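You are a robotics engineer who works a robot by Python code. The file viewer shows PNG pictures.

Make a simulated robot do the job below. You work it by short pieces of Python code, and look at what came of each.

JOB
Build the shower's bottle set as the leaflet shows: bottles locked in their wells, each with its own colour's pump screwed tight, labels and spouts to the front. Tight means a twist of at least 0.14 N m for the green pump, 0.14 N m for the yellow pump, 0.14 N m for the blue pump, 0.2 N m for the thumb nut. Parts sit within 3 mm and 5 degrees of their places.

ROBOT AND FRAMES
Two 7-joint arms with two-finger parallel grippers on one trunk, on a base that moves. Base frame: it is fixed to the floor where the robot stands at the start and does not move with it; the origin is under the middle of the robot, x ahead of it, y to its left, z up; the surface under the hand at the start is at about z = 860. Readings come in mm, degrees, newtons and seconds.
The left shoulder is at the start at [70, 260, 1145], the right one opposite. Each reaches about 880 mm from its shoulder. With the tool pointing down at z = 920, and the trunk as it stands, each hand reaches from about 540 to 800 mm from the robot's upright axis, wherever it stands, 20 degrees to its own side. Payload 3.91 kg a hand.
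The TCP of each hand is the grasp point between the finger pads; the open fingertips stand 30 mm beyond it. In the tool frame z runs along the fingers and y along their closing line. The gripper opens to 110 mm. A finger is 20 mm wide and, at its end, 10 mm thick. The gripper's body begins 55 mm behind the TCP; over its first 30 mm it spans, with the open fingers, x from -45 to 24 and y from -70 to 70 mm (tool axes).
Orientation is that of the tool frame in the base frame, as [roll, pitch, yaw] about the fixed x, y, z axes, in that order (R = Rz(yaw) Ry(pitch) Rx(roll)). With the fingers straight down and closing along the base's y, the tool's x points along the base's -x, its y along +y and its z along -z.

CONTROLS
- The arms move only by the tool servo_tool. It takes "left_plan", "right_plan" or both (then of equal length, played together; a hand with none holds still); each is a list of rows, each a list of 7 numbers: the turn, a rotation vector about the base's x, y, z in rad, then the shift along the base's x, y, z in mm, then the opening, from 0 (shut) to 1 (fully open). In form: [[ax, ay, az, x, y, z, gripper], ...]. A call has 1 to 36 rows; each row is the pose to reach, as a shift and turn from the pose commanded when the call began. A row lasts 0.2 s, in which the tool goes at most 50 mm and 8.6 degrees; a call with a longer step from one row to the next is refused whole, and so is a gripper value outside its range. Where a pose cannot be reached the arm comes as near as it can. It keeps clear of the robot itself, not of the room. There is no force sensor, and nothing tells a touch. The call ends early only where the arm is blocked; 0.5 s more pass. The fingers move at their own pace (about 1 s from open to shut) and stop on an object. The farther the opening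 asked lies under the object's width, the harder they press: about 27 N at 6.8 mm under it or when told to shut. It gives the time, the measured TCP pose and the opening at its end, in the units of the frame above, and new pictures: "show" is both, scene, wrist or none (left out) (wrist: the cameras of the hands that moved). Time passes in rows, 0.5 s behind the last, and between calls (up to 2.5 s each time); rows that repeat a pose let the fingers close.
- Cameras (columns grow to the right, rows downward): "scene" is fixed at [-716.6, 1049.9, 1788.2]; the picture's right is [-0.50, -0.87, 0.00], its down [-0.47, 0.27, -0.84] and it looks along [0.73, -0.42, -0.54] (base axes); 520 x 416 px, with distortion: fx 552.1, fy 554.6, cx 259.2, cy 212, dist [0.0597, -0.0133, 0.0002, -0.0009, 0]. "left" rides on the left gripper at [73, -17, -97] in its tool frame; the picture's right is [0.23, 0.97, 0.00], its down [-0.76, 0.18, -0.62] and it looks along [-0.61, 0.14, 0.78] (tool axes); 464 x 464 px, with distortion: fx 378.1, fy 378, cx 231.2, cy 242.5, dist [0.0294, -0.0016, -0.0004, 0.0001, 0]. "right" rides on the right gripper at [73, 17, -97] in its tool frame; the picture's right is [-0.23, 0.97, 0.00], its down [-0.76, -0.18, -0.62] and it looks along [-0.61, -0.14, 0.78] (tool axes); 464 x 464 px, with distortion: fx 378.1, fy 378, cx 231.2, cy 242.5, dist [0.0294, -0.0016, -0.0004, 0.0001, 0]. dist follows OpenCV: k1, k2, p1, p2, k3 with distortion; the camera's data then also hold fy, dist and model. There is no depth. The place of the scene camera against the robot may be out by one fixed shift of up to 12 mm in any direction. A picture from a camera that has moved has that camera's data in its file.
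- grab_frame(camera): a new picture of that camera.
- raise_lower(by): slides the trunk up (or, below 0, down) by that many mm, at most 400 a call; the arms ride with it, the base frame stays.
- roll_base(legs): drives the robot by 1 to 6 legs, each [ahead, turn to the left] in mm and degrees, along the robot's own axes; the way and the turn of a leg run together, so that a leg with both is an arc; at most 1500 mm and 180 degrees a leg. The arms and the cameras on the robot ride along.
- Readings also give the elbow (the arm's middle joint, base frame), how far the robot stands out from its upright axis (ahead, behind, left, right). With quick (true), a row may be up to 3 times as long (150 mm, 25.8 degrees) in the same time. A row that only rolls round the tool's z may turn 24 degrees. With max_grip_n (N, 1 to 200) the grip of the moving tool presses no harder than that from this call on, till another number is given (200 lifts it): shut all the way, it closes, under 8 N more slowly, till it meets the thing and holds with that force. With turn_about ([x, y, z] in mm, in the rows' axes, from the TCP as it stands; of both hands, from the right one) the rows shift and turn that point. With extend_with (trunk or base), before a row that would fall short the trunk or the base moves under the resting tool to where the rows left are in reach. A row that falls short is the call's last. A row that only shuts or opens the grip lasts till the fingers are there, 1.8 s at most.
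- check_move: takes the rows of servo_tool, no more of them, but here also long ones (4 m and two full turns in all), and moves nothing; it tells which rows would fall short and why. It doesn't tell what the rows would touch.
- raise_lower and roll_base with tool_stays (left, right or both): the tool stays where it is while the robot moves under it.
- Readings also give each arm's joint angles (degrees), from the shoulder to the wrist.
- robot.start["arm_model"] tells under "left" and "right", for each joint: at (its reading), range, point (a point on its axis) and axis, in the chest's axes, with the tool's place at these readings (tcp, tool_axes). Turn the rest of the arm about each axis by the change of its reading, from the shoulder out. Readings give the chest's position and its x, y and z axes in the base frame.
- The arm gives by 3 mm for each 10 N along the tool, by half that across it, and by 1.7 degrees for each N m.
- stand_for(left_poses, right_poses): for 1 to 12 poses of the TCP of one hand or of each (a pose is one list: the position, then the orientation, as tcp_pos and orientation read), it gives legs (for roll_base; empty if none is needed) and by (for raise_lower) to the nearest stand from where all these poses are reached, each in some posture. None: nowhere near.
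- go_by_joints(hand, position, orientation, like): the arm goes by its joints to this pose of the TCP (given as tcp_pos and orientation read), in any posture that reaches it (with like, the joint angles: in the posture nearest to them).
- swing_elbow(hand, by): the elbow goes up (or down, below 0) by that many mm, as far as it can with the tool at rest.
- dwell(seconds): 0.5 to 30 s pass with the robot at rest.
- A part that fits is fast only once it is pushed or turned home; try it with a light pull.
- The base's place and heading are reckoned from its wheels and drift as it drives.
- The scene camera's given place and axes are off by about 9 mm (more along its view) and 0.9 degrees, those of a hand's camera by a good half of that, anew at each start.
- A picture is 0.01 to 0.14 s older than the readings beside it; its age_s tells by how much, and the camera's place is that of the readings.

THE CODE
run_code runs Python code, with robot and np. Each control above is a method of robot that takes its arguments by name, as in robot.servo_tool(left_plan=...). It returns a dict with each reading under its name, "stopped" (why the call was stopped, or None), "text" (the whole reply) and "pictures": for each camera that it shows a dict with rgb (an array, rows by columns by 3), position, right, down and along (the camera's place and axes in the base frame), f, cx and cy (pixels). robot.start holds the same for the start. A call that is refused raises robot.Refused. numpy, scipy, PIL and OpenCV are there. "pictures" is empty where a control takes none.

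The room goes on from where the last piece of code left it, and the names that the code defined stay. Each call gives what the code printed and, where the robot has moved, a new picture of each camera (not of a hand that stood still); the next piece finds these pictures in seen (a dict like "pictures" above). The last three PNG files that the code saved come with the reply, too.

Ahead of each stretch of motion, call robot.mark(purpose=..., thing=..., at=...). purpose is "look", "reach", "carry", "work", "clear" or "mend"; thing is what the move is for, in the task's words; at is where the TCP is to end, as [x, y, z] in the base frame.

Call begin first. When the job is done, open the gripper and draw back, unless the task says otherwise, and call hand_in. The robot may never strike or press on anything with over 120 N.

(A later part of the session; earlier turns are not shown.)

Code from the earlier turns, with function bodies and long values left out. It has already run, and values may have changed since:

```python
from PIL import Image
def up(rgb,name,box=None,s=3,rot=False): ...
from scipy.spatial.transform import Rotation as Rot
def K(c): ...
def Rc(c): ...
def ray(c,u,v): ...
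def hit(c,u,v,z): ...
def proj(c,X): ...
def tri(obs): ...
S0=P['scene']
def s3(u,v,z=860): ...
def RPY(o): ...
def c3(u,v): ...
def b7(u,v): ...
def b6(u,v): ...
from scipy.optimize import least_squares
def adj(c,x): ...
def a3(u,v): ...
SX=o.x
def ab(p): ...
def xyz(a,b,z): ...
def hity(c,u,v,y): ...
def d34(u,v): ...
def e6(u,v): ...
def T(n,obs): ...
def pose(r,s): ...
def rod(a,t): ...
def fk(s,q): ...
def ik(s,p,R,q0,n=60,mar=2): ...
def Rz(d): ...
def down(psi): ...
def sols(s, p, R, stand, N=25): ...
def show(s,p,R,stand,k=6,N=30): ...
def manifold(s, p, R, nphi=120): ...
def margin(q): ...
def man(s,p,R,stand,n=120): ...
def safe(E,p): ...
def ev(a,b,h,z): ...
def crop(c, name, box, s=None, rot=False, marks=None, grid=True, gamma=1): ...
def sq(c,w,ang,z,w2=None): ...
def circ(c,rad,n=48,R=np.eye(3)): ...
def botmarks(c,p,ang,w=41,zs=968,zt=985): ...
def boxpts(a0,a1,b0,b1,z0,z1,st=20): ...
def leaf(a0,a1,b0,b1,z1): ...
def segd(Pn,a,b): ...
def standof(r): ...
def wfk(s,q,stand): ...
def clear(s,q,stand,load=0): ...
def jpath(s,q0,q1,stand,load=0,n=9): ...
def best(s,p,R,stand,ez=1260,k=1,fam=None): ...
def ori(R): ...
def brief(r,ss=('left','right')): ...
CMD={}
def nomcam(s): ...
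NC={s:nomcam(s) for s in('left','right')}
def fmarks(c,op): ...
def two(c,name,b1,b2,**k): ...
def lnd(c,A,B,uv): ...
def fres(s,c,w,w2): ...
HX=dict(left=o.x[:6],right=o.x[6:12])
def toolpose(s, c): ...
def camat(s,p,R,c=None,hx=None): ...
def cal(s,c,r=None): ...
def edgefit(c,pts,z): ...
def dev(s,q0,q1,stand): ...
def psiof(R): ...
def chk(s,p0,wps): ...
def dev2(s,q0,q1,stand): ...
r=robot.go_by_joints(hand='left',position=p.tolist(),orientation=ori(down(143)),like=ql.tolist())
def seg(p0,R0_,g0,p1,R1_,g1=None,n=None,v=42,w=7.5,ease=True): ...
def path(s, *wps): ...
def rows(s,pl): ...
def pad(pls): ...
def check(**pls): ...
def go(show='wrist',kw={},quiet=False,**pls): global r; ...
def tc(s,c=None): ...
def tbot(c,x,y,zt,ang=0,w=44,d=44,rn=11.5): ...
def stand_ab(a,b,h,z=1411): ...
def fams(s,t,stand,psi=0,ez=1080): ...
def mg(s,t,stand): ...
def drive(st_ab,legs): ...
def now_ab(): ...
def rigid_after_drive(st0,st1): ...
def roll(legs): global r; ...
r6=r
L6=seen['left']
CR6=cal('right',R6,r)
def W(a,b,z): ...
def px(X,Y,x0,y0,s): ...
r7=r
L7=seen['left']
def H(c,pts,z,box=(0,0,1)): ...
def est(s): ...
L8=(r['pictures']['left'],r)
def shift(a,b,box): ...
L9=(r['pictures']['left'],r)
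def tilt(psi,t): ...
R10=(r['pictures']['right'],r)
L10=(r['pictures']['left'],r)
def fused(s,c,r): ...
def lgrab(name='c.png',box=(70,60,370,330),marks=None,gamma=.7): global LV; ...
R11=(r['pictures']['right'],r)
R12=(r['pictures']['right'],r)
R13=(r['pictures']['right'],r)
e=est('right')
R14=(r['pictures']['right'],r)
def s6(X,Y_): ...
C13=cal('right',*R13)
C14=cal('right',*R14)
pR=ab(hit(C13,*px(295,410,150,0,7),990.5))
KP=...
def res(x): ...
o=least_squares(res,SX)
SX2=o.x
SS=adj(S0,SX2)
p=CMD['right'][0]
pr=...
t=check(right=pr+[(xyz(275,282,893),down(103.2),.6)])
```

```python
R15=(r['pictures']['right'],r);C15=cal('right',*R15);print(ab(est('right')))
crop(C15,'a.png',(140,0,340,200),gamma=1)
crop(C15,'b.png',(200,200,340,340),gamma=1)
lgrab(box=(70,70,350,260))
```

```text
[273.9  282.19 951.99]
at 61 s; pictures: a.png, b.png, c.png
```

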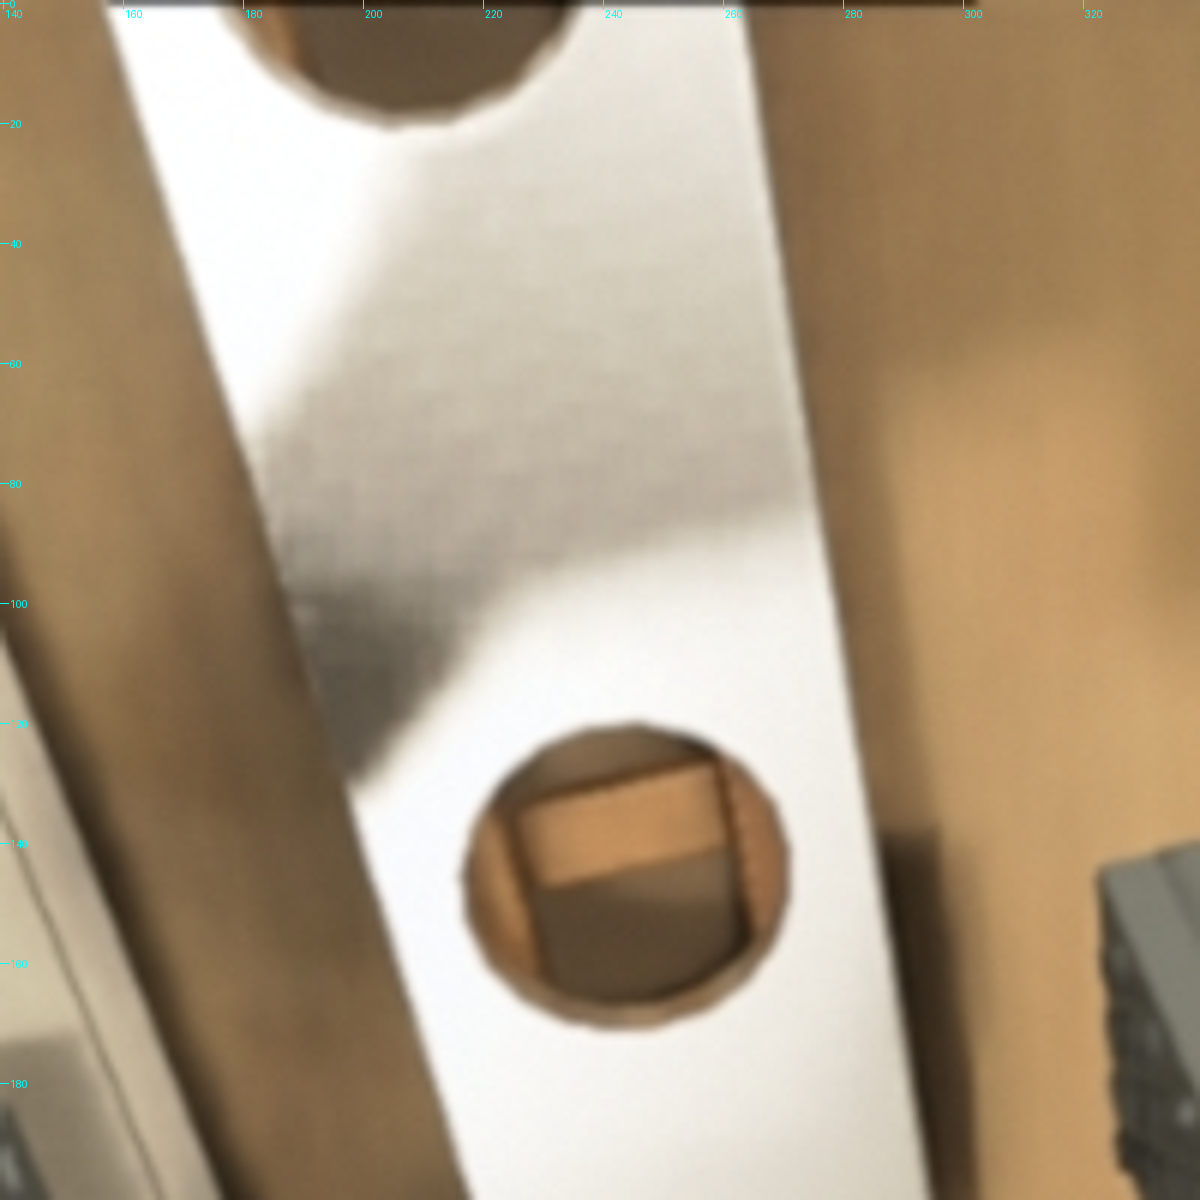

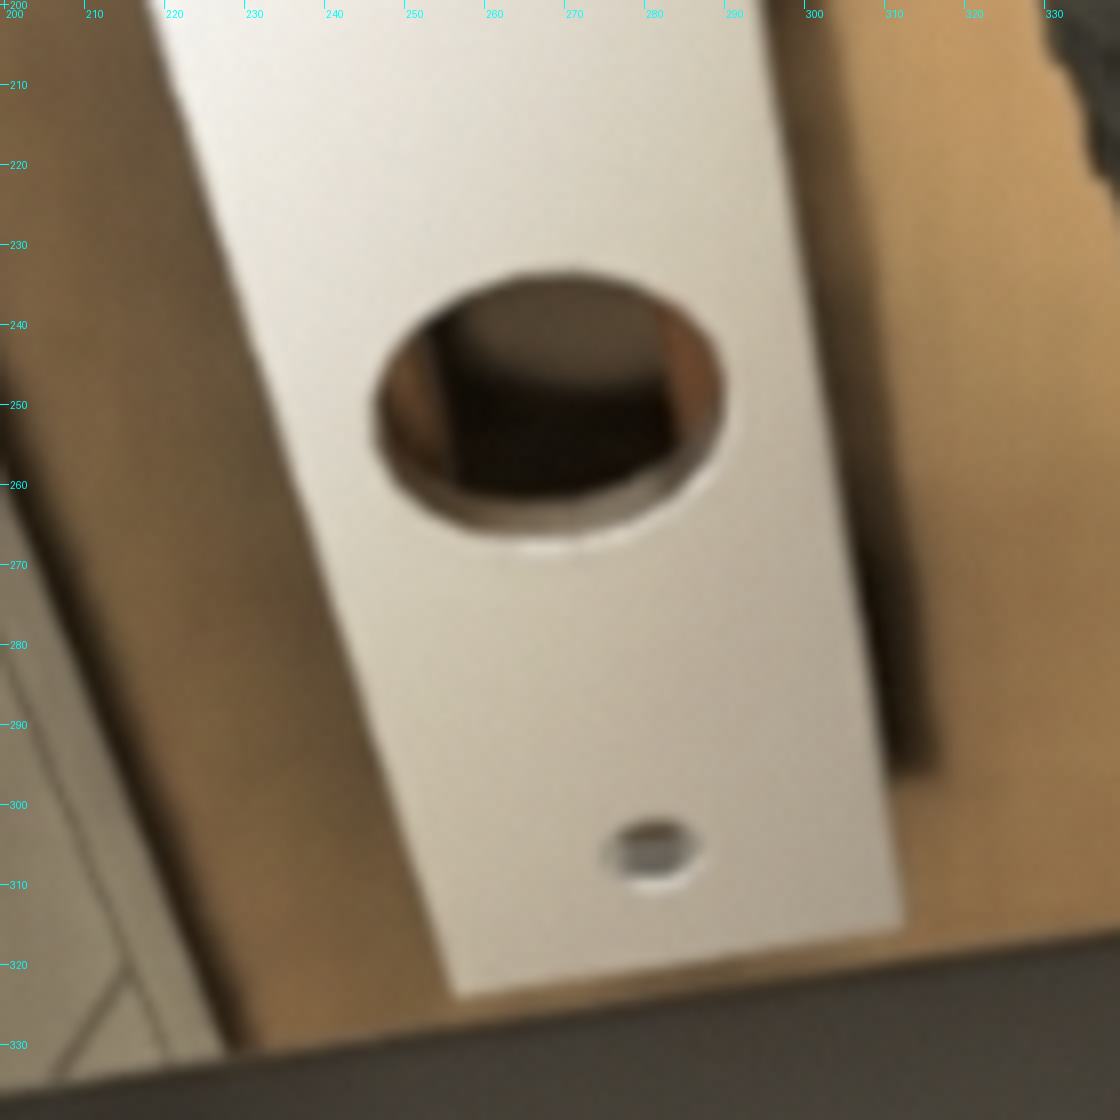

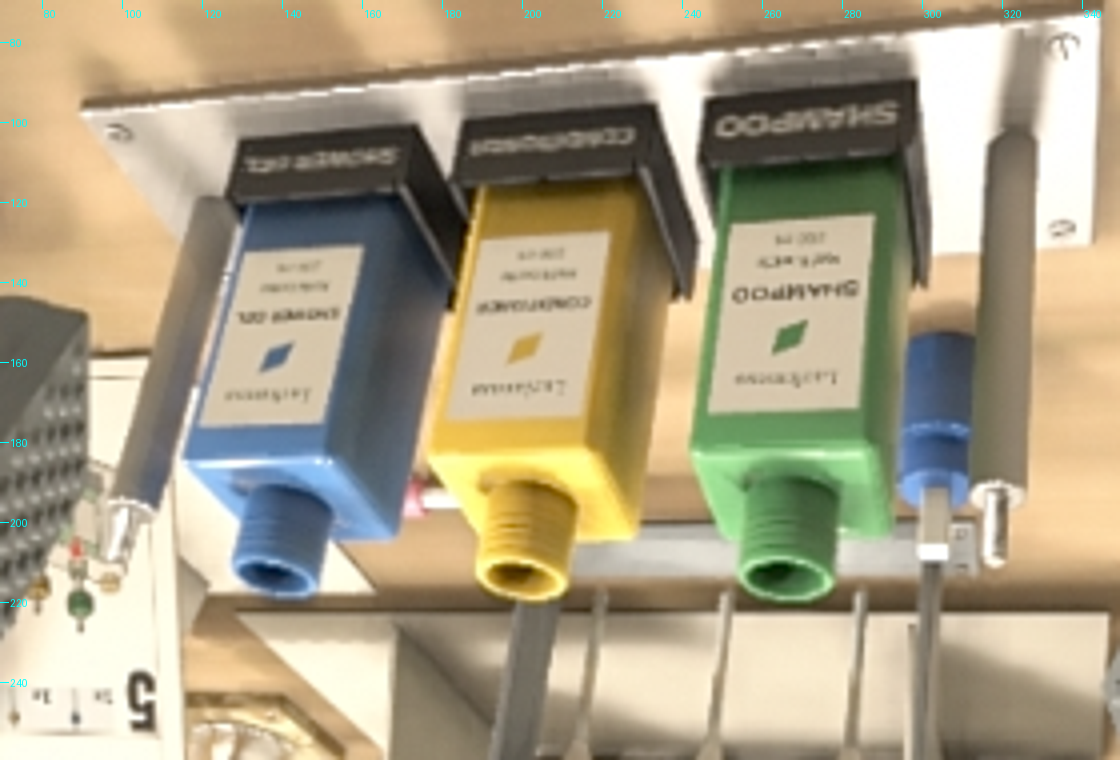

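```python
L15=(LV,r)
A_=(140,0,6);B_=(200,200,8)
def circfit(c,uvs,z):
    Pn=np.array([hit(c,u,v,z)[:2] for u,v in uvs]);A=np.c_[2*Pn,np.ones(len(Pn))];x=np.linalg.lstsq(A,(Pn**2).sum(1),rcond=None)[0];rad=np.sqrt(x[2]+x[0]**2+x[1]**2)
    return np.r_[x[:2],z],rad,np.std(np.linalg.norm(Pn-x[:2],axis=1))
hm=[px(*q,*A_) for q in[(630,720),(792,860),(625,1032),(461,880),(515,778),(745,770),(748,980),(510,988)]]
hf=[px(*q,*B_) for q in[(565,268),(728,390),(535,540),(372,410),(440,310),(690,315),(672,495),(420,500)]]
hn=[px(*q,*A_) for q in[(218,10),(300,95),(405,131),(510,100),(583,15)]]
for z in(870,875,880):
    print(z)
    for h in(hn,hm,hf):
        X,rad,sd=circfit(C15,h,z);print('  ',ab(X),round(rad,2),round(sd,2))
    print('   small',ab(hit(C15,*px(652,853,*B_),z)),'edges',H(C15,[(108,8),(470,1198),(745,8),(928,1198)],z,A_).tolist(),H(C15,[(457,999),(906,926)],z,B_).tolist())
print(ab(tri([(C15,*px(652,853,*B_)),(CR6,133.2,128.8)])[0]))
```

```text
870
   [270.41 222.   870.  ] 13.94 0.07
   [270.01 291.12 870.  ] 13.38 0.24
   [269.35 359.27 870.  ] 13.19 0.16
   small [269.09 409.81 870.  ] edges [[290.6, 224.7, 870.0], [290.0, 317.2, 870.0], [250.4, 234.0, 870.0], [249.7, 326.6, 870.0]] [[288.8, 424.9, 870.0], [248.9, 424.1, 870.0]]
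875
   [270.09 221.72 875.  ] 13.54 0.07
   [269.7  288.87 875.  ] 13.0 0.23
   [269.06 355.08 875.  ] 12.81 0.16
   small [268.8  404.17 875.  ] edges [[289.7, 224.4, 875.0], [289.1, 314.2, 875.0], [250.6, 233.3, 875.0], [250.0, 323.4, 875.0]] [[288.0, 418.8, 875.0], [249.2, 418.1, 875.0]]
880
   [269.76 221.45 880.  ] 13.14 0.06
   [269.39 286.63 880.  ] 12.61 0.23
   [268.76 350.88 880.  ] 12.44 0.15
   small [268.51 398.53 880.  ] edges [[288.8, 224.0, 880.0], [288.2, 311.2, 880.0], [250.9, 232.7, 880.0], [250.3, 320.1, 880.0]] [[287.1, 412.7, 880.0], [249.5, 412.0, 880.0]]
[268.14 410.14 870.15]
at 61 s; pictures: none, as the robot has not moved
```

```python
p=CMD['right'][0]+xyz(269.9-273.9,290.2-282.2,0);p[2]=896
go(right=path('right',dict(p=p+[0,0,20],R=down(103.5),g=.5,n=2,ease=False),dict(p=p,n=2)))
print(ab(est('right')))
c=tc('right',r['pictures']['right']);C=cal('right',r['pictures']['right'],r)
crop(c,'a.png',(100,0,380,340),marks=[proj(c,circ([0,0,24.5],13.1)),proj(c,sq([0,0],140,0,24.5,39.5))]+[(m,'cyan') for m in fmarks(c,r['right_opening'])])
```

```text
right [196.  345.3 896.2] ab [269.7 291.4 896.2] psi 103.4 tz [-0.003, -0.001, -1.0] open 54.8 q [65.0, 59.4, -122.1, 114.2, -42.2, -31.1, 86.7] elb [ 364.  129. 1317.]
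t 62.4 stand [-292.4  322.    55.5 1422.3]
  err right [-1.6  1.1  0.2] [-0.05  0.19 -0.1 ]
[269.79 291.35 896.43]
at 62 s; pictures: scene, right, a.png
```

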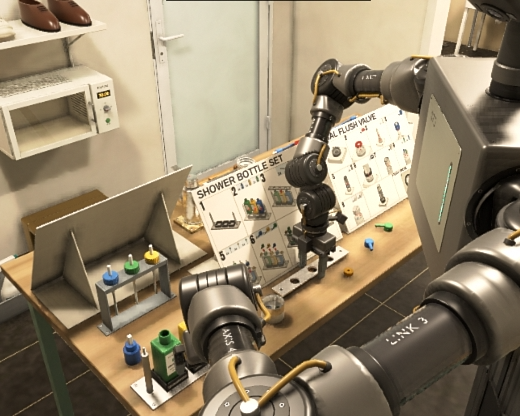

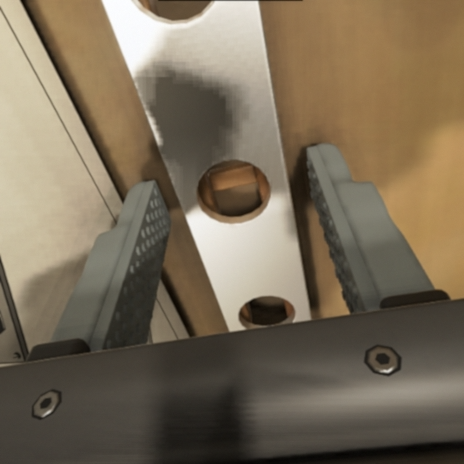

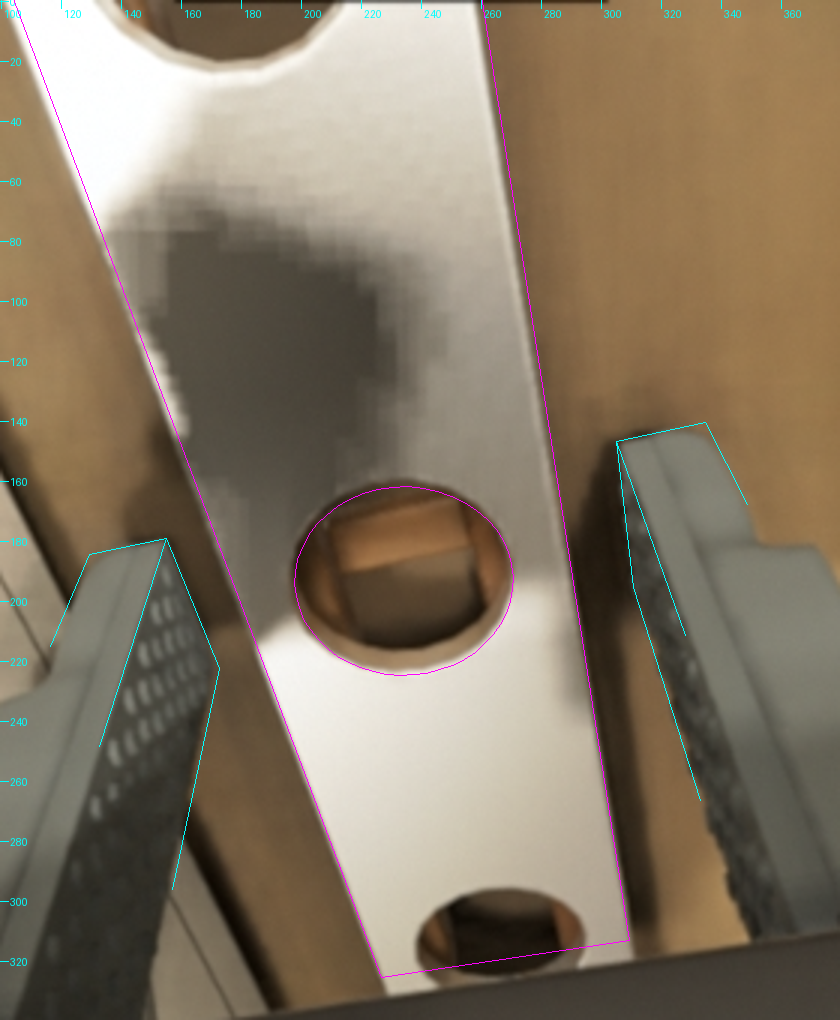

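```python
p=CMD['right'][0]
robot.mark(purpose="carry",thing="lock bar",at=xyz(238,704,1001).tolist())
pc=xyz(238.6,704.6,0)
pr=path('right',dict(g=0,now=True,n=1),dict(p=p+[0,0,30],n=2))
print(check(right=pr+seg(p+[0,0,30],down(103.5),0,xyz(280,350,985),down(103.5))+[(xyz(280,430,1035),down(103.5),0),(xyz(260,600,1052),down(103.5),0),(pc+[0,0,1045],down(103.5),0)]))
go(right=pr)
c=tc('right',r['pictures']['right'])
crop(c,'a.png',(100,0,380,340),marks=[proj(c,circ([x,0,24.5],13.1)) for x in(-67.5,0,67.5)]+[proj(c,sq([0,0],140,0,24.5,39.5))])
```

```text
every row is in reach
right [196.7 345.  926.7] ab [270.3 291.  926.7] psi 103.4 tz [-0.004, 0.001, -1.0] open 39.2 q [68.8, 61.9, -121.0, 119.2, -47.7, -30.9, 90.0] elb [ 367.  120. 1332.]
t 63.9 stand [-292.8  322.1   55.5 1422.3]
  err right [-0.9  0.8  0.7] [ 0.05  0.22 -0.1 ]
at 64 s; pictures: scene, right, a.png
```

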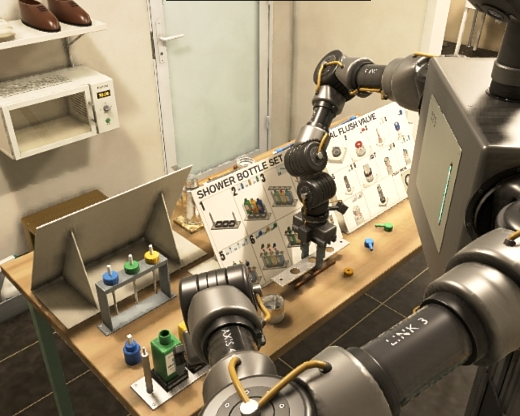

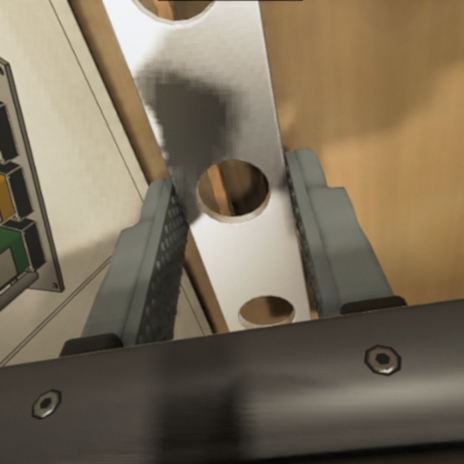

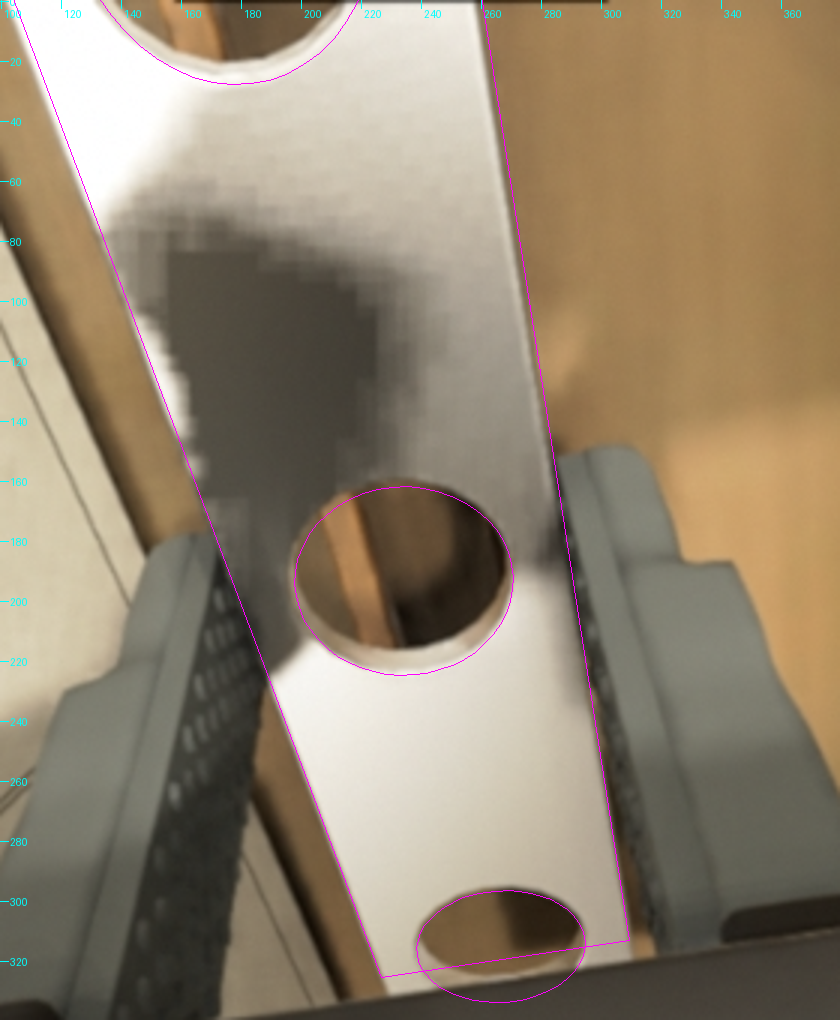

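```python
R16=(r['pictures']['right'],r)
pc=xyz(238.8,705.6,0)
pr=path('right',dict(p=xyz(278,335,975),n=2,ease=False),dict(p=xyz(280,425,1032),n=3,ease=False),dict(p=xyz(250,610,1052),n=5,ease=False),dict(p=pc+[0,0,1045],n=3,ease=False),dict(p=pc+[0,0,1030],n=2))
go(right=pr)
print(ab(est('right')))
R17=(r['pictures']['right'],r);C=cal('right',*R17)
NK=[xyz(238,704.4+d,0) for d in(67.5,0,-67.5)]
crop(C,'a.png',(100,0,380,340),marks=[proj(C,circ(n+[0,0,990],11.5)) for n in NK],gamma=.8)
lgrab(box=(70,150,350,290))
```

```text
right [  69.2  742.  1030.9] ab [ 236.8  706.6 1030.9] psi 103.4 tz [-0.003, -0.001, -1.0] open 39.2 q [84.8, 3.3, -110.3, 72.4, -68.7, 1.3, 112.4] elb [ 291.  491. 1380.]
t 67.3 stand [-292.6  321.6   55.5 1425.9]
  err right [-2.2  0.5  0.9] [-0.05  0.19 -0.1 ]
[ 237.19  706.65 1029.89]
at 67 s; pictures: scene, right, a.png, c.png
```

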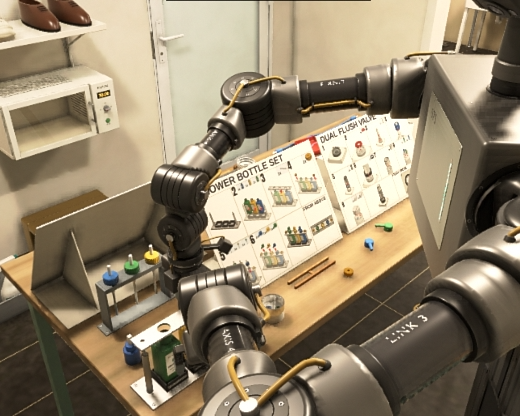

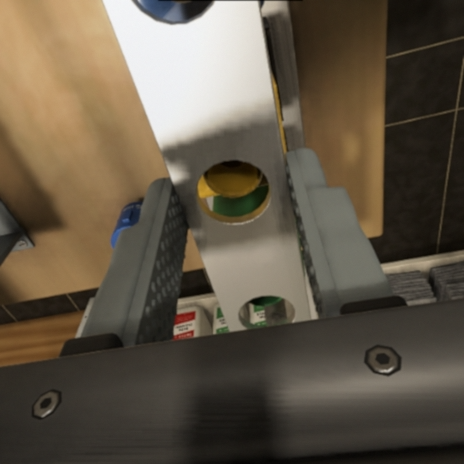

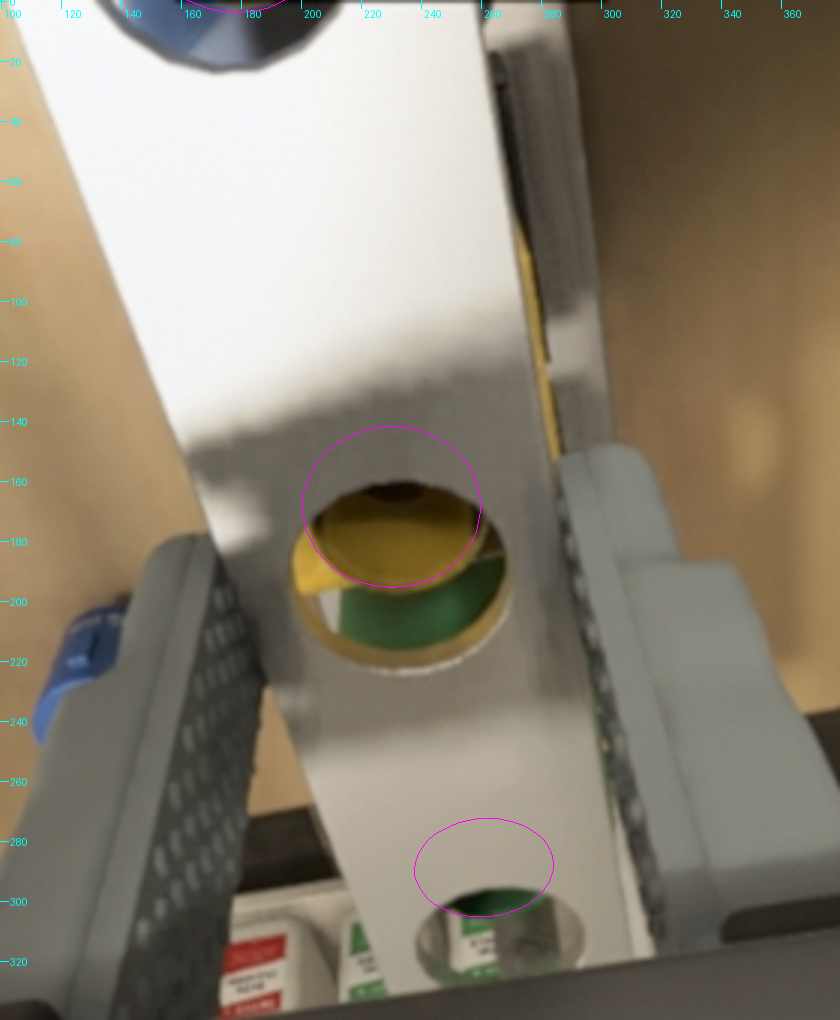

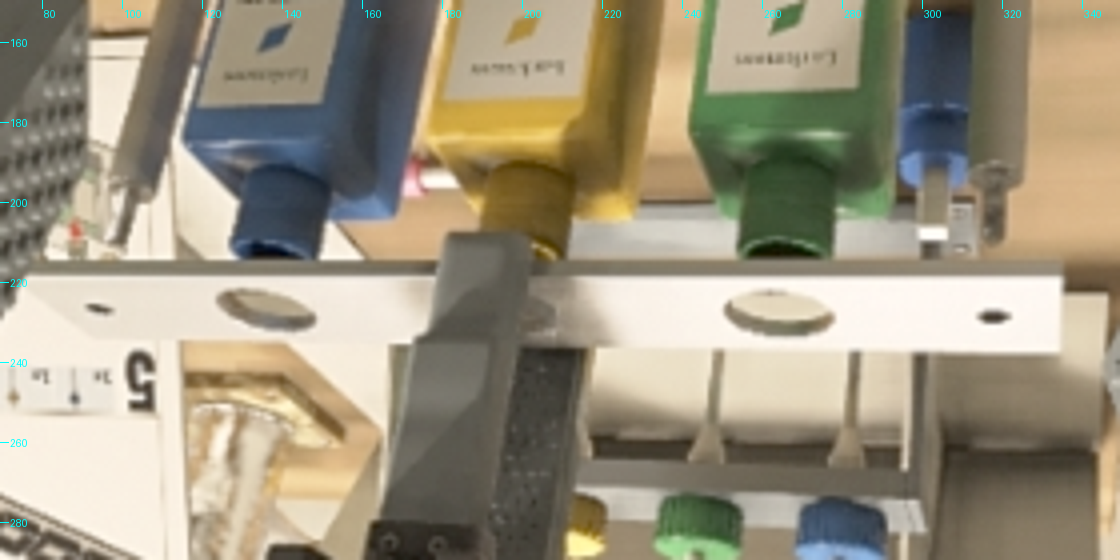

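```python
from PIL import ImageDraw
L17=(LV,r)
def sheet(items,name,half=14,s=10,cols=4,gamma=.8):
    ims=[]
    for lab,c,uv,*mk in items:
        u,v=int(round(uv[0])),int(round(uv[1]));x0,y0=u-half,v-half
        im=crop(c,None,(x0,y0,x0+2*half,y0+2*half),s=s,grid=False,gamma=gamma,marks=[np.array(uv)]+(mk[0] if mk else []));d=ImageDraw.Draw(im)
        for k in range(2*half):
            if (x0+k)%5==0: d.line([(k+.5)*s,0,(k+.5)*s,6],fill='cyan');d.text(((k+.5)*s-8,6),str(x0+k),fill='cyan')
            if (y0+k)%5==0: d.line([0,(k+.5)*s,6,(k+.5)*s],fill='cyan');d.text((8,(k+.5)*s-5),str(y0+k),fill='cyan')
        d.text((60,im.height-14),'%s %.1f %.1f'%(lab,uv[0],uv[1]),fill='red');ims.append(im)
    w=ims[0].width+4;out=Image.new('RGB',(w*cols,w*(-(-len(ims)//cols))))
    for i,im in enumerate(ims): out.paste(im,(w*(i%cols),w*(i//cols)))
    out.save(name)
PIC=dict(L6=('left',L6,r6),L7=('left',L7,r7),L8=('left',*L8),L9=('left',*L9),L10=('left',*L10),R10=('right',*R10),R11=('right',*R11),R12=('right',*R12),R13=('right',*R13),R14=('right',*R14),L15=('left',*L15),R17=('right',*R17),L17=('left',*L17))
CM={k:cal(*v) for k,v in PIC.items()}
SL=W(237.3,822,989);SR=W(238.4,586.9,989)
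it=[]
for k in('L6','L7','L8','L9','L10','L15','L17','R12'): it.append((k+' SL',CM[k],proj(CM[k],SL),[proj(CM[k],circ(SL,2.2))]))
for k in('R13','R14','L10','L15','L17'): it.append((k+' SR',CM[k],proj(CM[k],SR),[proj(CM[k],circ(SR,2.2))]))
sheet(it,'a.png')
it=[]
for k in('L7','L8','L9','L10','L15','R12','R17'): X=SL-[0,0,17];it.append((k+' PL',CM[k],proj(CM[k],X),[proj(CM[k],circ(X,7))]))
for k in('R13','R14'): X=SR-[0,0,17];it.append((k+' PR',CM[k],proj(CM[k],X),[proj(CM[k],circ(X,7))]))
sheet(it,'b.png',half=34,s=6,cols=3)
```

```text
at 67 s; pictures: a.png, b.png
```

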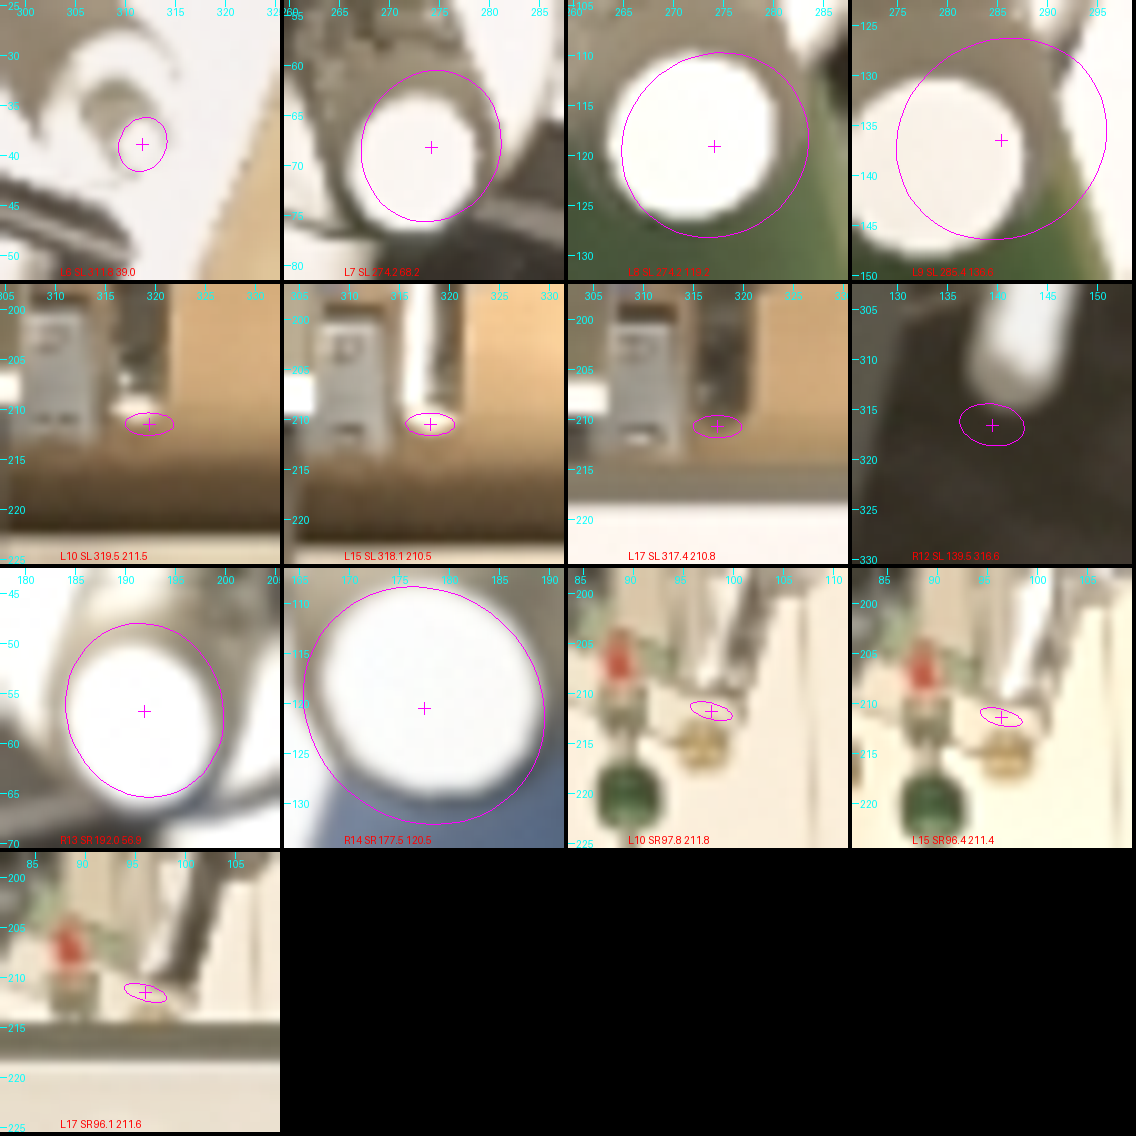

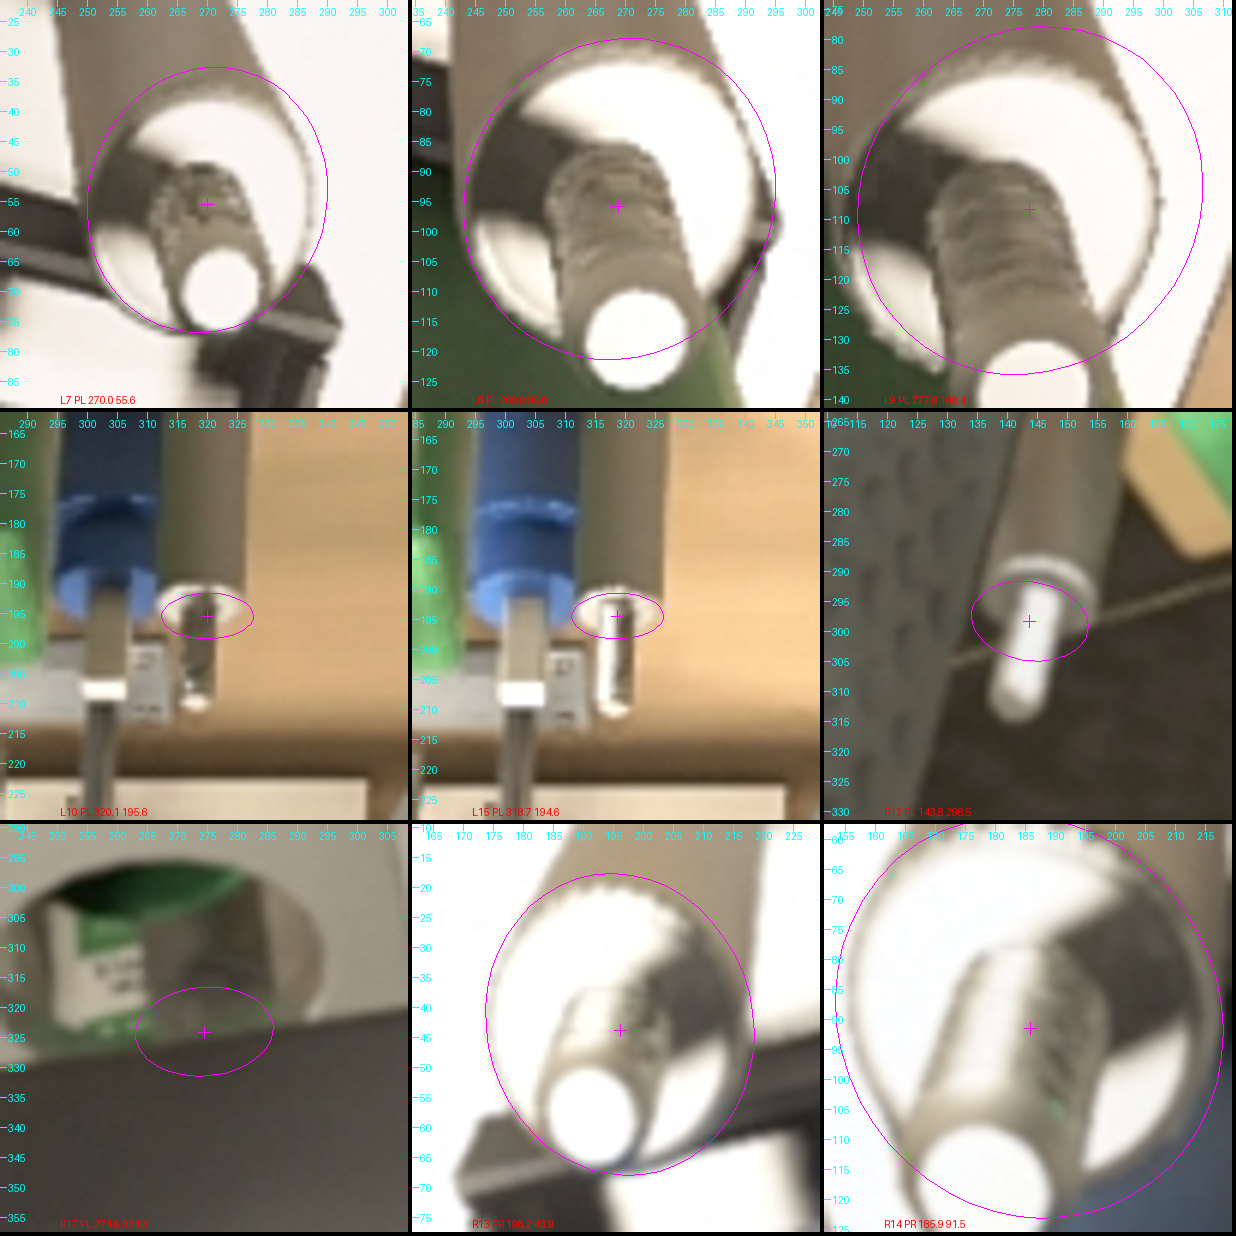

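```python
crop(R12[0],'a.png',(130,40,464,330),gamma=.7)
crop(L10[0],'b.png',(80,60,360,160),gamma=.6)
crop(L17[0],'c.png',(70,180,350,250),gamma=1)
```

```text
at 67 s; pictures: a.png, b.png, c.png
```

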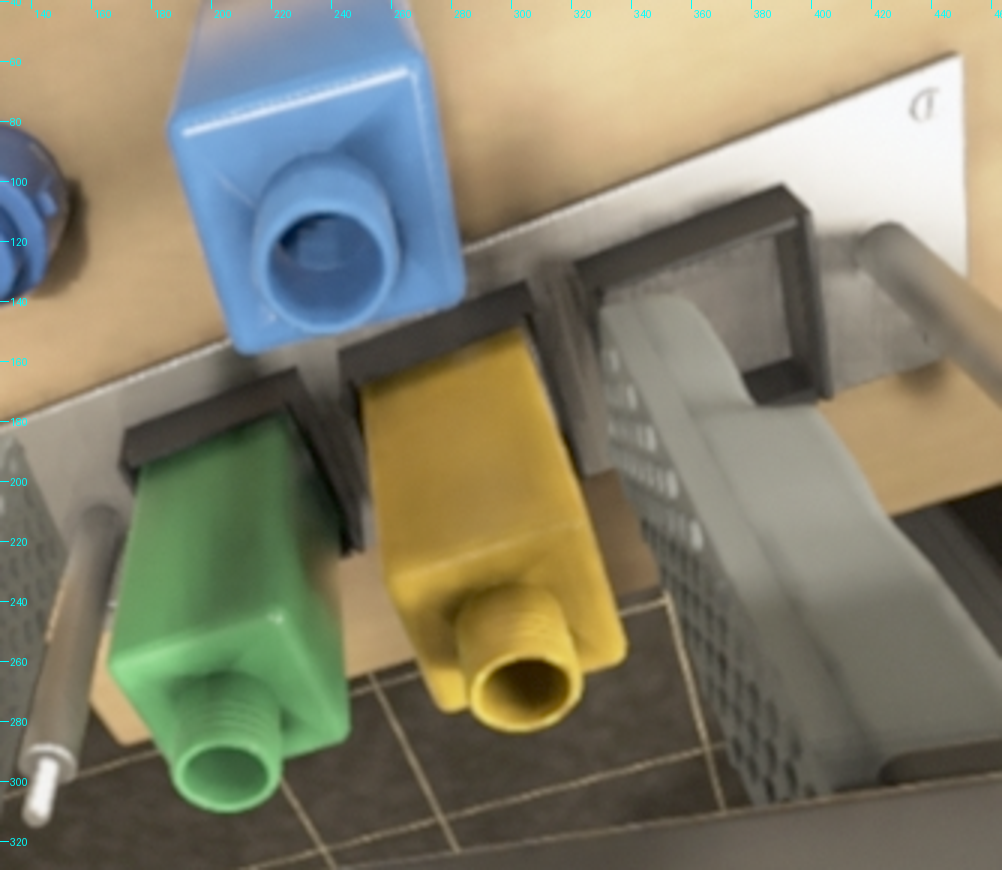

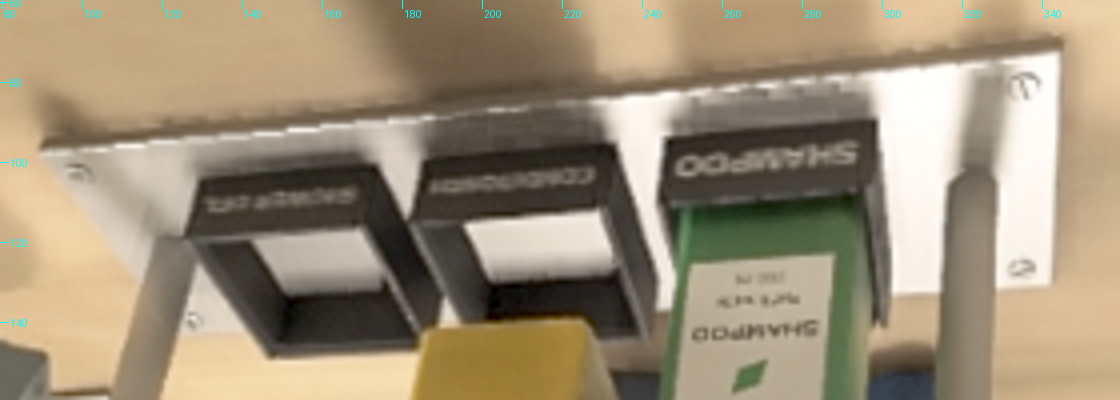

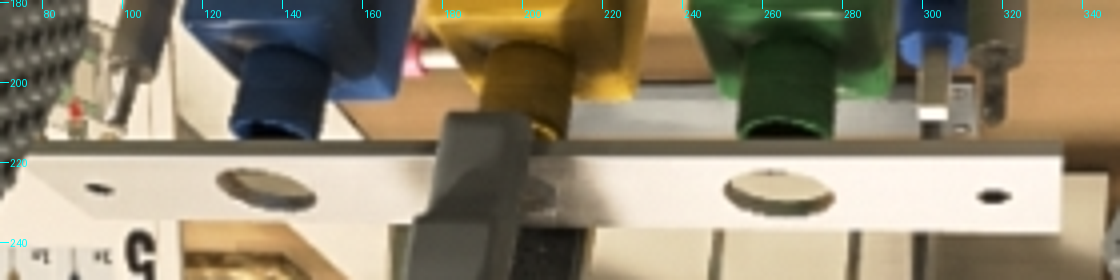

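```python
GN=['a','b','ang','hp','zs','zt','pitch','hw','zp','zr','pa','pb','zn','ga','gb','ya','yb','ba','bb']
G0=np.array([237.8,704.4,.3,117.5,971,988,67.5,27.5,865,886,41.3,139.5,990,0,0,0,0,0,0.])
GS=np.array([10,10,2,2,5,5,1,1,1.5,3,3,3,2,.7,.7,.7,.7,.7,.7])
def model(g,name):
    d=dict(zip(GN,g))
    if name[0]=='S': l=(0,d['hp']*(1 if name[1]=='L' else -1),d['zt'])
    elif name[0]=='P': l=(0,d['hp']*(1 if name[1]=='L' else -1),d['zs'])
    elif name[0]=='N': k=name[1];l=(d[k+'a'],d[k+'b']+d['pitch']*dict(g=1,y=0,b=-1)[k],d['zn'])
    elif name[0]=='W': l=(d['hw']*(1 if name[2]=='b' else -1),d['pitch']*(2-int(name[1]))+d['hw']*(1 if name[3]=='l' else -1),d['zp'] if name[4]=='0' else d['zr'])
    elif name[0]=='C': l=(d['pa']*(1 if name[1]=='b' else -1),d['pb']*(1 if name[2]=='l' else -1),d['zp'])
    return Rz(13.2+d['ang'])@np.array(l)+xyz(d['a'],d['b'],0)
q3=lambda X,Y_:px(X,Y_,130,40,3);q4=lambda X,Y_:px(X,Y_,80,60,4)
OBS=dict(
L6=dict(SL=(311.5,39.5,1),W1fl0=(265.8,30.7),W1fr1=(251.5,81.7),W1br1=(293.3,95),W1bl1=(310.3,49.3),W2fl0=(247.8,87.5),W2bl0=(287.3,100),Cbl=(335.5,8.2)),
L7=dict(SL=(272.3,69.9),PL=(268.3,56.2),W1fl0=(200.5,42.8),W1fl1=(198.5,50.7),W1bl1=(292,75.7)),
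L8=dict(SL=(271.8,118.0),PL=(267.6,94.6),W1fl0=(190.1,59.6),W1fl1=(186.2,71.5),W1bl1=(296,99)),
L9=dict(SL=(278.3,139.2),PL=(273.0,109.8),W1fl0=(187.8,66.2,.8)),
L10=dict(SL=(318.0,210.0),PL=(318.6,194.0),SR=(98.3,210.5,.8),Ng=(266,213.8),Cfl=q4(1062,50),Cbl=q4(1050,285),Cfr=q4(42,150),W1fl0=q4(876,119),W1fr0=q4(667,137),W2fl0=q4(613,143),W2fr0=q4(425,159),W3fl0=q4(375,164),W3fr0=q4(200,179),W3fr1=q4(185,240),W3br1=q4(270,358),W1bl1=q4(888,325)),
L15=dict(SL=(317.8,210.2),PL=(318.2,194.0),SR=(98.0,210.6,.8),Ng=(266.3,213.8),Ny=(200,214),Nb=(138.3,213.8),Cfl=(344.4,71.9),Cfr=(89.8,96.8,.8)),
R10=dict(W2fl1=px(208,407,150,0,7),W2bl1=px(902,230,150,0,7)),
R12=dict(SL=(141.5,312.0),PL=(145.2,294.6),Ng=q3(227,774),Ny=q3(526,688),Cbr=q3(960,55),W3br0=q3(783,183),W3bl0=q3(574,262),W2br0=q3(525,280),W2bl0=q3(338,352),W1br0=q3(295,367),W1bl0=q3(123,431),W3br1=q3(808,211),W3fr1=q3(832,398)),
R13=dict(SR=(191.6,58.0),PR=(194.3,43.0),W3br0=px(168,413,150,0,7),W3br1=px(136,481,150,0,7),W3fr0=px(828,243,150,0,7)+(1,)),
R14=dict(SR=(177.9,118.4),PR=(184.5,89.5,1.5)),
R17=dict(PL=(273.5,318.5,1.5),Ny=(231,170,1)))
def tooladj(p,R,x): return p+x[:3],Rot.from_rotvec(np.radians(x[3:])).as_matrix()@R
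def BA(OBS,verbose=True):
    keys=list(OBS);F={k:fused(*PIC[k]) for k in keys};ng=len(G0)
    def unpack(x): return x[:ng],dict(left=x[ng:ng+6],right=x[ng+6:ng+12]),x[ng+12:ng+14],{k:x[ng+14+6*i:ng+20+6*i] for i,k in enumerate(keys)}
    def res(x,det=False):
        g,hx,fw,dx=unpack(x);rr=[(g-G0)/GS];D={}
        for s in hx: rr+=[fres(s,adj(NC[s],hx[s]),*fw)/.7,hx[s][:3]/5,hx[s][3:]/.5]
        for k in keys:
            s=PIC[k][0];c=camat(s,*tooladj(*F[k],dx[k]),hx=hx[s]);rr+=[dx[k][:3]/.6,dx[k][3:]/.08]
            o=OBS[k];e=np.atleast_2d(proj(c,[model(g,n) for n in o]))-np.array([v[:2] for v in o.values()]);D[k]=dict(zip(o,e.round(1).tolist()))
            rr.append((e/np.array([v[2] if len(v)>2 else .45 for v in o.values()])[:,None]).ravel())
        return D if det else np.concatenate(rr)
    x0=np.r_[G0,HX['left'],HX['right'],9.5,10,np.zeros(6*len(keys))]
    o=least_squares(res,x0,loss='soft_l1',f_scale=2);g,hx,fw,dx=unpack(o.x);sd=np.sqrt(np.diag(np.linalg.inv(o.jac.T@o.jac)))
    if verbose:
        print({n:(round(v,2),round(e,2)) for n,v,e in zip(GN,g.tolist(),sd.tolist())});print(hx,sd[ng:ng+12],fw)
        for k,v in res(o.x,True).items(): print(k,dx[k],v)
    return g,hx,dx
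GG,hx,dx=BA(OBS)
```

```text
{'a': (237.94, 0.25), 'b': (703.95, 0.24), 'ang': (0.55, 0.11), 'hp': (117.04, 0.19), 'zs': (970.34, 0.48), 'zt': (987.72, 0.42), 'pitch': (67.69, 0.15), 'hw': (27.14, 0.08), 'zp': (865.69, 0.57), 'zr': (886.86, 0.58), 'pa': (41.8, 0.27), 'pb': (137.98, 0.3), 'zn': (991.2, 0.45), 'ga': (0.44, 0.36), 'gb': (0.5, 0.28), 'ya': (0.19, 0.33), 'yb': (0.5, 0.28), 'ba': (-0.09, 0.58), 'bb': (-0.07, 0.51)}
{'left': array([ 6.8 , -0.88, -4.75,  0.2 ,  0.05, -0.2 ]), 'right': array([-3.13, -2.07,  4.58, -0.1 , -0.1 , -0.02])} [0.26 0.26 0.34 0.06 0.09 0.1  0.25 0.34 0.33 0.09 0.11 0.12] [ 9.5  10.08]
L6 [ 0.16 -0.1  -0.21 -0.02 -0.02 -0.03] {'SL': [-0.3, -0.7], 'W1fl0': [0.3, -0.1], 'W1fr1': [0.5, 0.1], 'W1br1': [-0.6, -0.1], 'W1bl1': [0.4, -0.2], 'W2fl0': [0.3, -0.0], 'W2bl0': [-0.5, -0.2], 'Cbl': [-0.3, 0.8]}
L7 [-0.14 -0.3  -0.19 -0.03 -0.02  0.03] {'SL': [-0.1, -0.4], 'PL': [-0.0, 0.3], 'W1fl0': [0.4, 0.2], 'W1fl1': [-0.2, 0.3], 'W1bl1': [-0.1, -0.3]}
L8 [-0.09 -0.82 -0.05  0.05  0.02  0.01] {'SL': [0.2, 0.2], 'PL': [-0.4, 0.1], 'W1fl0': [0.2, 0.2], 'W1fl1': [0.1, -0.4], 'W1bl1': [-0.2, -0.4]}
L9 [ 0.25  0.18 -0.12 -0.01  0.01 -0.01] {'SL': [0.6, -0.3], 'PL': [-0.8, 0.3], 'W1fl0': [0.3, -0.2]}
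L10 [-0.43  0.68  0.03  0.04 -0.01 -0.01] {'SL': [0.1, -0.2], 'PL': [0.2, -0.4], 'SR': [0.3, 0.5], 'Ng': [-0.1, -0.2], 'Cfl': [-0.4, 0.5], 'Cbl': [0.4, 0.9], 'Cfr': [-1.0, 0.4], 'W1fl0': [0.4, -0.3], 'W1fr0': [-0.2, 0.1], 'W2fl0': [0.8, -0.2], 'W2fr0': [-0.4, 0.0], 'W3fl0': [0.7, -0.2], 'W3fr0': [0.1, -0.2], 'W3fr1': [-0.3, -0.5], 'W3br1': [-0.2, 0.2], 'W1bl1': [0.2, 0.2]}
L15 [-0.55 -0.37 -0.51 -0.06  0.03 -0.02] {'SL': [0.3, -0.4], 'PL': [0.5, -0.4], 'SR': [0.3, 0.6], 'Ng': [-0.5, -0.2], 'Ny': [-0.6, -0.2], 'Nb': [0.0, 0.1], 'Cfl': [0.2, 0.4], 'Cfr': [-1.2, 0.7]}
R10 [ 0.63  0.19 -0.03  0.01 -0.02 -0.01] {'W2fl1': [0.1, -0.1], 'W2bl1': [0.1, 0.0]}
R12 [-0.72  0.29  0.75 -0.01  0.01 -0.01] {'SL': [-0.2, 0.9], 'PL': [0.3, -0.0], 'Ng': [-0.3, 0.1], 'Ny': [-0.1, 0.2], 'Cbr': [-0.1, -0.1], 'W3br0': [-0.7, 0.1], 'W3bl0': [-0.3, -0.0], 'W2br0': [-0.1, 0.1], 'W2bl0': [0.2, -0.6], 'W1br0': [-0.0, -0.2], 'W1bl0': [1.0, -0.5], 'W3br1': [0.7, 0.4], 'W3fr1': [0.1, -0.1]}
R13 [ 0.21 -0.23 -0.25  0.02 -0.02 -0.01] {'SR': [-0.5, -0.7], 'PR': [1.0, 0.8], 'W3br0': [-0.1, -0.1], 'W3br1': [0.0, -0.0], 'W3fr0': [-1.5, 0.1]}
R14 [ 0.33  0.16  0.14 -0.    0.01  0.01] {'SR': [-0.1, 0.0], 'PR': [1.4, -0.2]}
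R17 [0.27 0.27 0.29 0.01 0.   0.01] {'PL': [1.2, 1.0], 'Ny': [-0.6, 0.1]}
at 67 s; pictures: none, as the robot has not moved
```

```python
HX=hx;CM={k:camat(PIC[k][0],*tooladj(*fused(*PIC[k]),dx.get(k,np.zeros(6))),PIC[k][1]) for k in PIC}
from scipy.ndimage import map_coordinates,gaussian_filter
def edgepts(c,uvs,nrm,rng_=4,pol=0,sig=.8):
    # strongest colour edge along the normal through each predicted pixel
    im=gaussian_filter(np.asarray(c['rgb']).astype(float),(sig,sig,0));t=np.arange(-rng_,rng_+.01,.1);out=[];st_=[]
    for p,n in zip(uvs,nrm):
        xy=p+t[:,None]*n;v=np.array([map_coordinates(im[...,k],[xy[:,1],xy[:,0]],order=3,mode='nearest',prefilter=False) for k in range(3)]);g=np.gradient(v,axis=1)*10
        m=np.linalg.norm(g,axis=0) if pol==0 else pol*g.sum(0)
        i=np.argmax(m);out.append(xy[i]);st_.append(m[i] if 0<i<len(t)-1 else 0)
    return np.array(out),np.array(st_)
def edges3(c,X,**k):
    uv=proj(c,X);T_=np.gradient(uv,axis=0);n=np.c_[T_[:,1],-T_[:,0]];n/=np.linalg.norm(n,axis=1)[:,None];return edgepts(c,uv,n,**k)
for nm,RR in(('R16',R16),('R17',R17)):
  c=tc('right',RR[0]);print(nm)
  zt=24.7
  for y in(-19.7,19.7):
    for xs in(np.linspace(25,65,12),np.linspace(-70,-35,12)):
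        e,s_=edges3(c,np.c_[xs,xs*0+y,xs*0+zt]);Pn=np.array([hit(c,*q,zt) for q in e[s_>3]]);print('  ',y,Pn[:,0].mean().round(1),np.median(Pn[:,1]).round(2),Pn[:,1].std().round(2))
  print('  hole',circfit(c,[px(*q,100,0,3) for q in[(400,478),(510,570),(400,672),(290,578),(325,510),(478,505),(478,640),(322,645)]],zt))
C=CM['R17'];print('tool',ab(fused('right',*R17)[0]+dx['R17'][:3]),psiof(fused('right',*R17)[1]))
CL=CM['L15']
for z in(1004.5,1005.5): print(z,[ab(hit(CL,*px(X,Y_,70,180,4),z)).round(1) for X,Y_ in[(99,188),(994,197),(266,190),(780,193),(1063,156),(1060,233)]])
print(ab(model(GG,'SR')),ab(model(GG,'SL')),shift(L15[0],L17[0],(230,80,350,130)))
```

```text
R16
   -19.7 44.9 -20.23 0.12
   -19.7 -52.5 -19.82 0.07
   19.7 43.2 19.08 0.3
   19.7 -52.5 19.87 0.09
  hole (array([ 0.63, -0.32, 24.7 ]), np.float64(13.229280978960762), np.float64(0.22886382814846368))
R17
   -19.7 44.9 -20.29 0.08
   -19.7 -52.5 -19.85 0.22
   19.7 45.0 19.21 0.48
   19.7 -52.5 20.06 0.32
  hole (array([ 0.63, -0.32, 24.7 ]), np.float64(13.229280978960762), np.float64(0.22886382814846368))
tool [ 237.45  706.93 1030.14] 103.43223734125289
1004.5 [array([ 242.8,  584.4, 1004.5]), array([ 242.3,  821.3, 1004.5]), array([ 242.8,  634.5, 1004.5]), array([ 241.3,  771.5, 1004.5]), array([ 221.4,  836.4, 1004.5]), array([ 262.1,  836.2, 1004.5])]
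1005.5 [array([ 240.7,  586.1, 1005.5]), array([ 240.2,  821.4, 1005.5]), array([ 240.7,  635.8, 1005.5]), array([ 239.2,  771.9, 1005.5]), array([ 219.4,  836.3, 1005.5]), array([ 259.8,  836.2, 1005.5])]
[239.06 586.92 987.72] [236.81 820.98 987.72] (-0.25, 0.0, 1.0)
at 67 s; pictures: none, as the robot has not moved
```

```python
p=CMD['right'][0]+xyz(0,-1.2,0)
go(right=path('right',dict(p=[p[0],p[1],1022],n=2),dict(p=[p[0],p[1],1011],n=2)))
print(ab(est('right')),shift(R17[0],r['pictures']['right'],(215,285,300,318)))
lgrab(box=(70,150,350,260))
```

```text
right [  71.2  740.6 1010. ] ab [ 238.4  704.8 1010. ] psi 103.4 tz [-0.004, 0.001, -1.0] open 39.2 q [83.9, 3.0, -112.7, 71.8, -66.0, 1.4, 112.3] elb [ 288.  493. 1370.]
t 68.4 stand [-292.7  322.6   55.5 1423.2]
  err right [-0.4  0.3 -1. ] [ 0.05  0.22 -0.1 ]
[ 238.01  704.89 1010.03] (0.0, -0.75, 0.83)
at 68 s; pictures: scene, right, c.png
```

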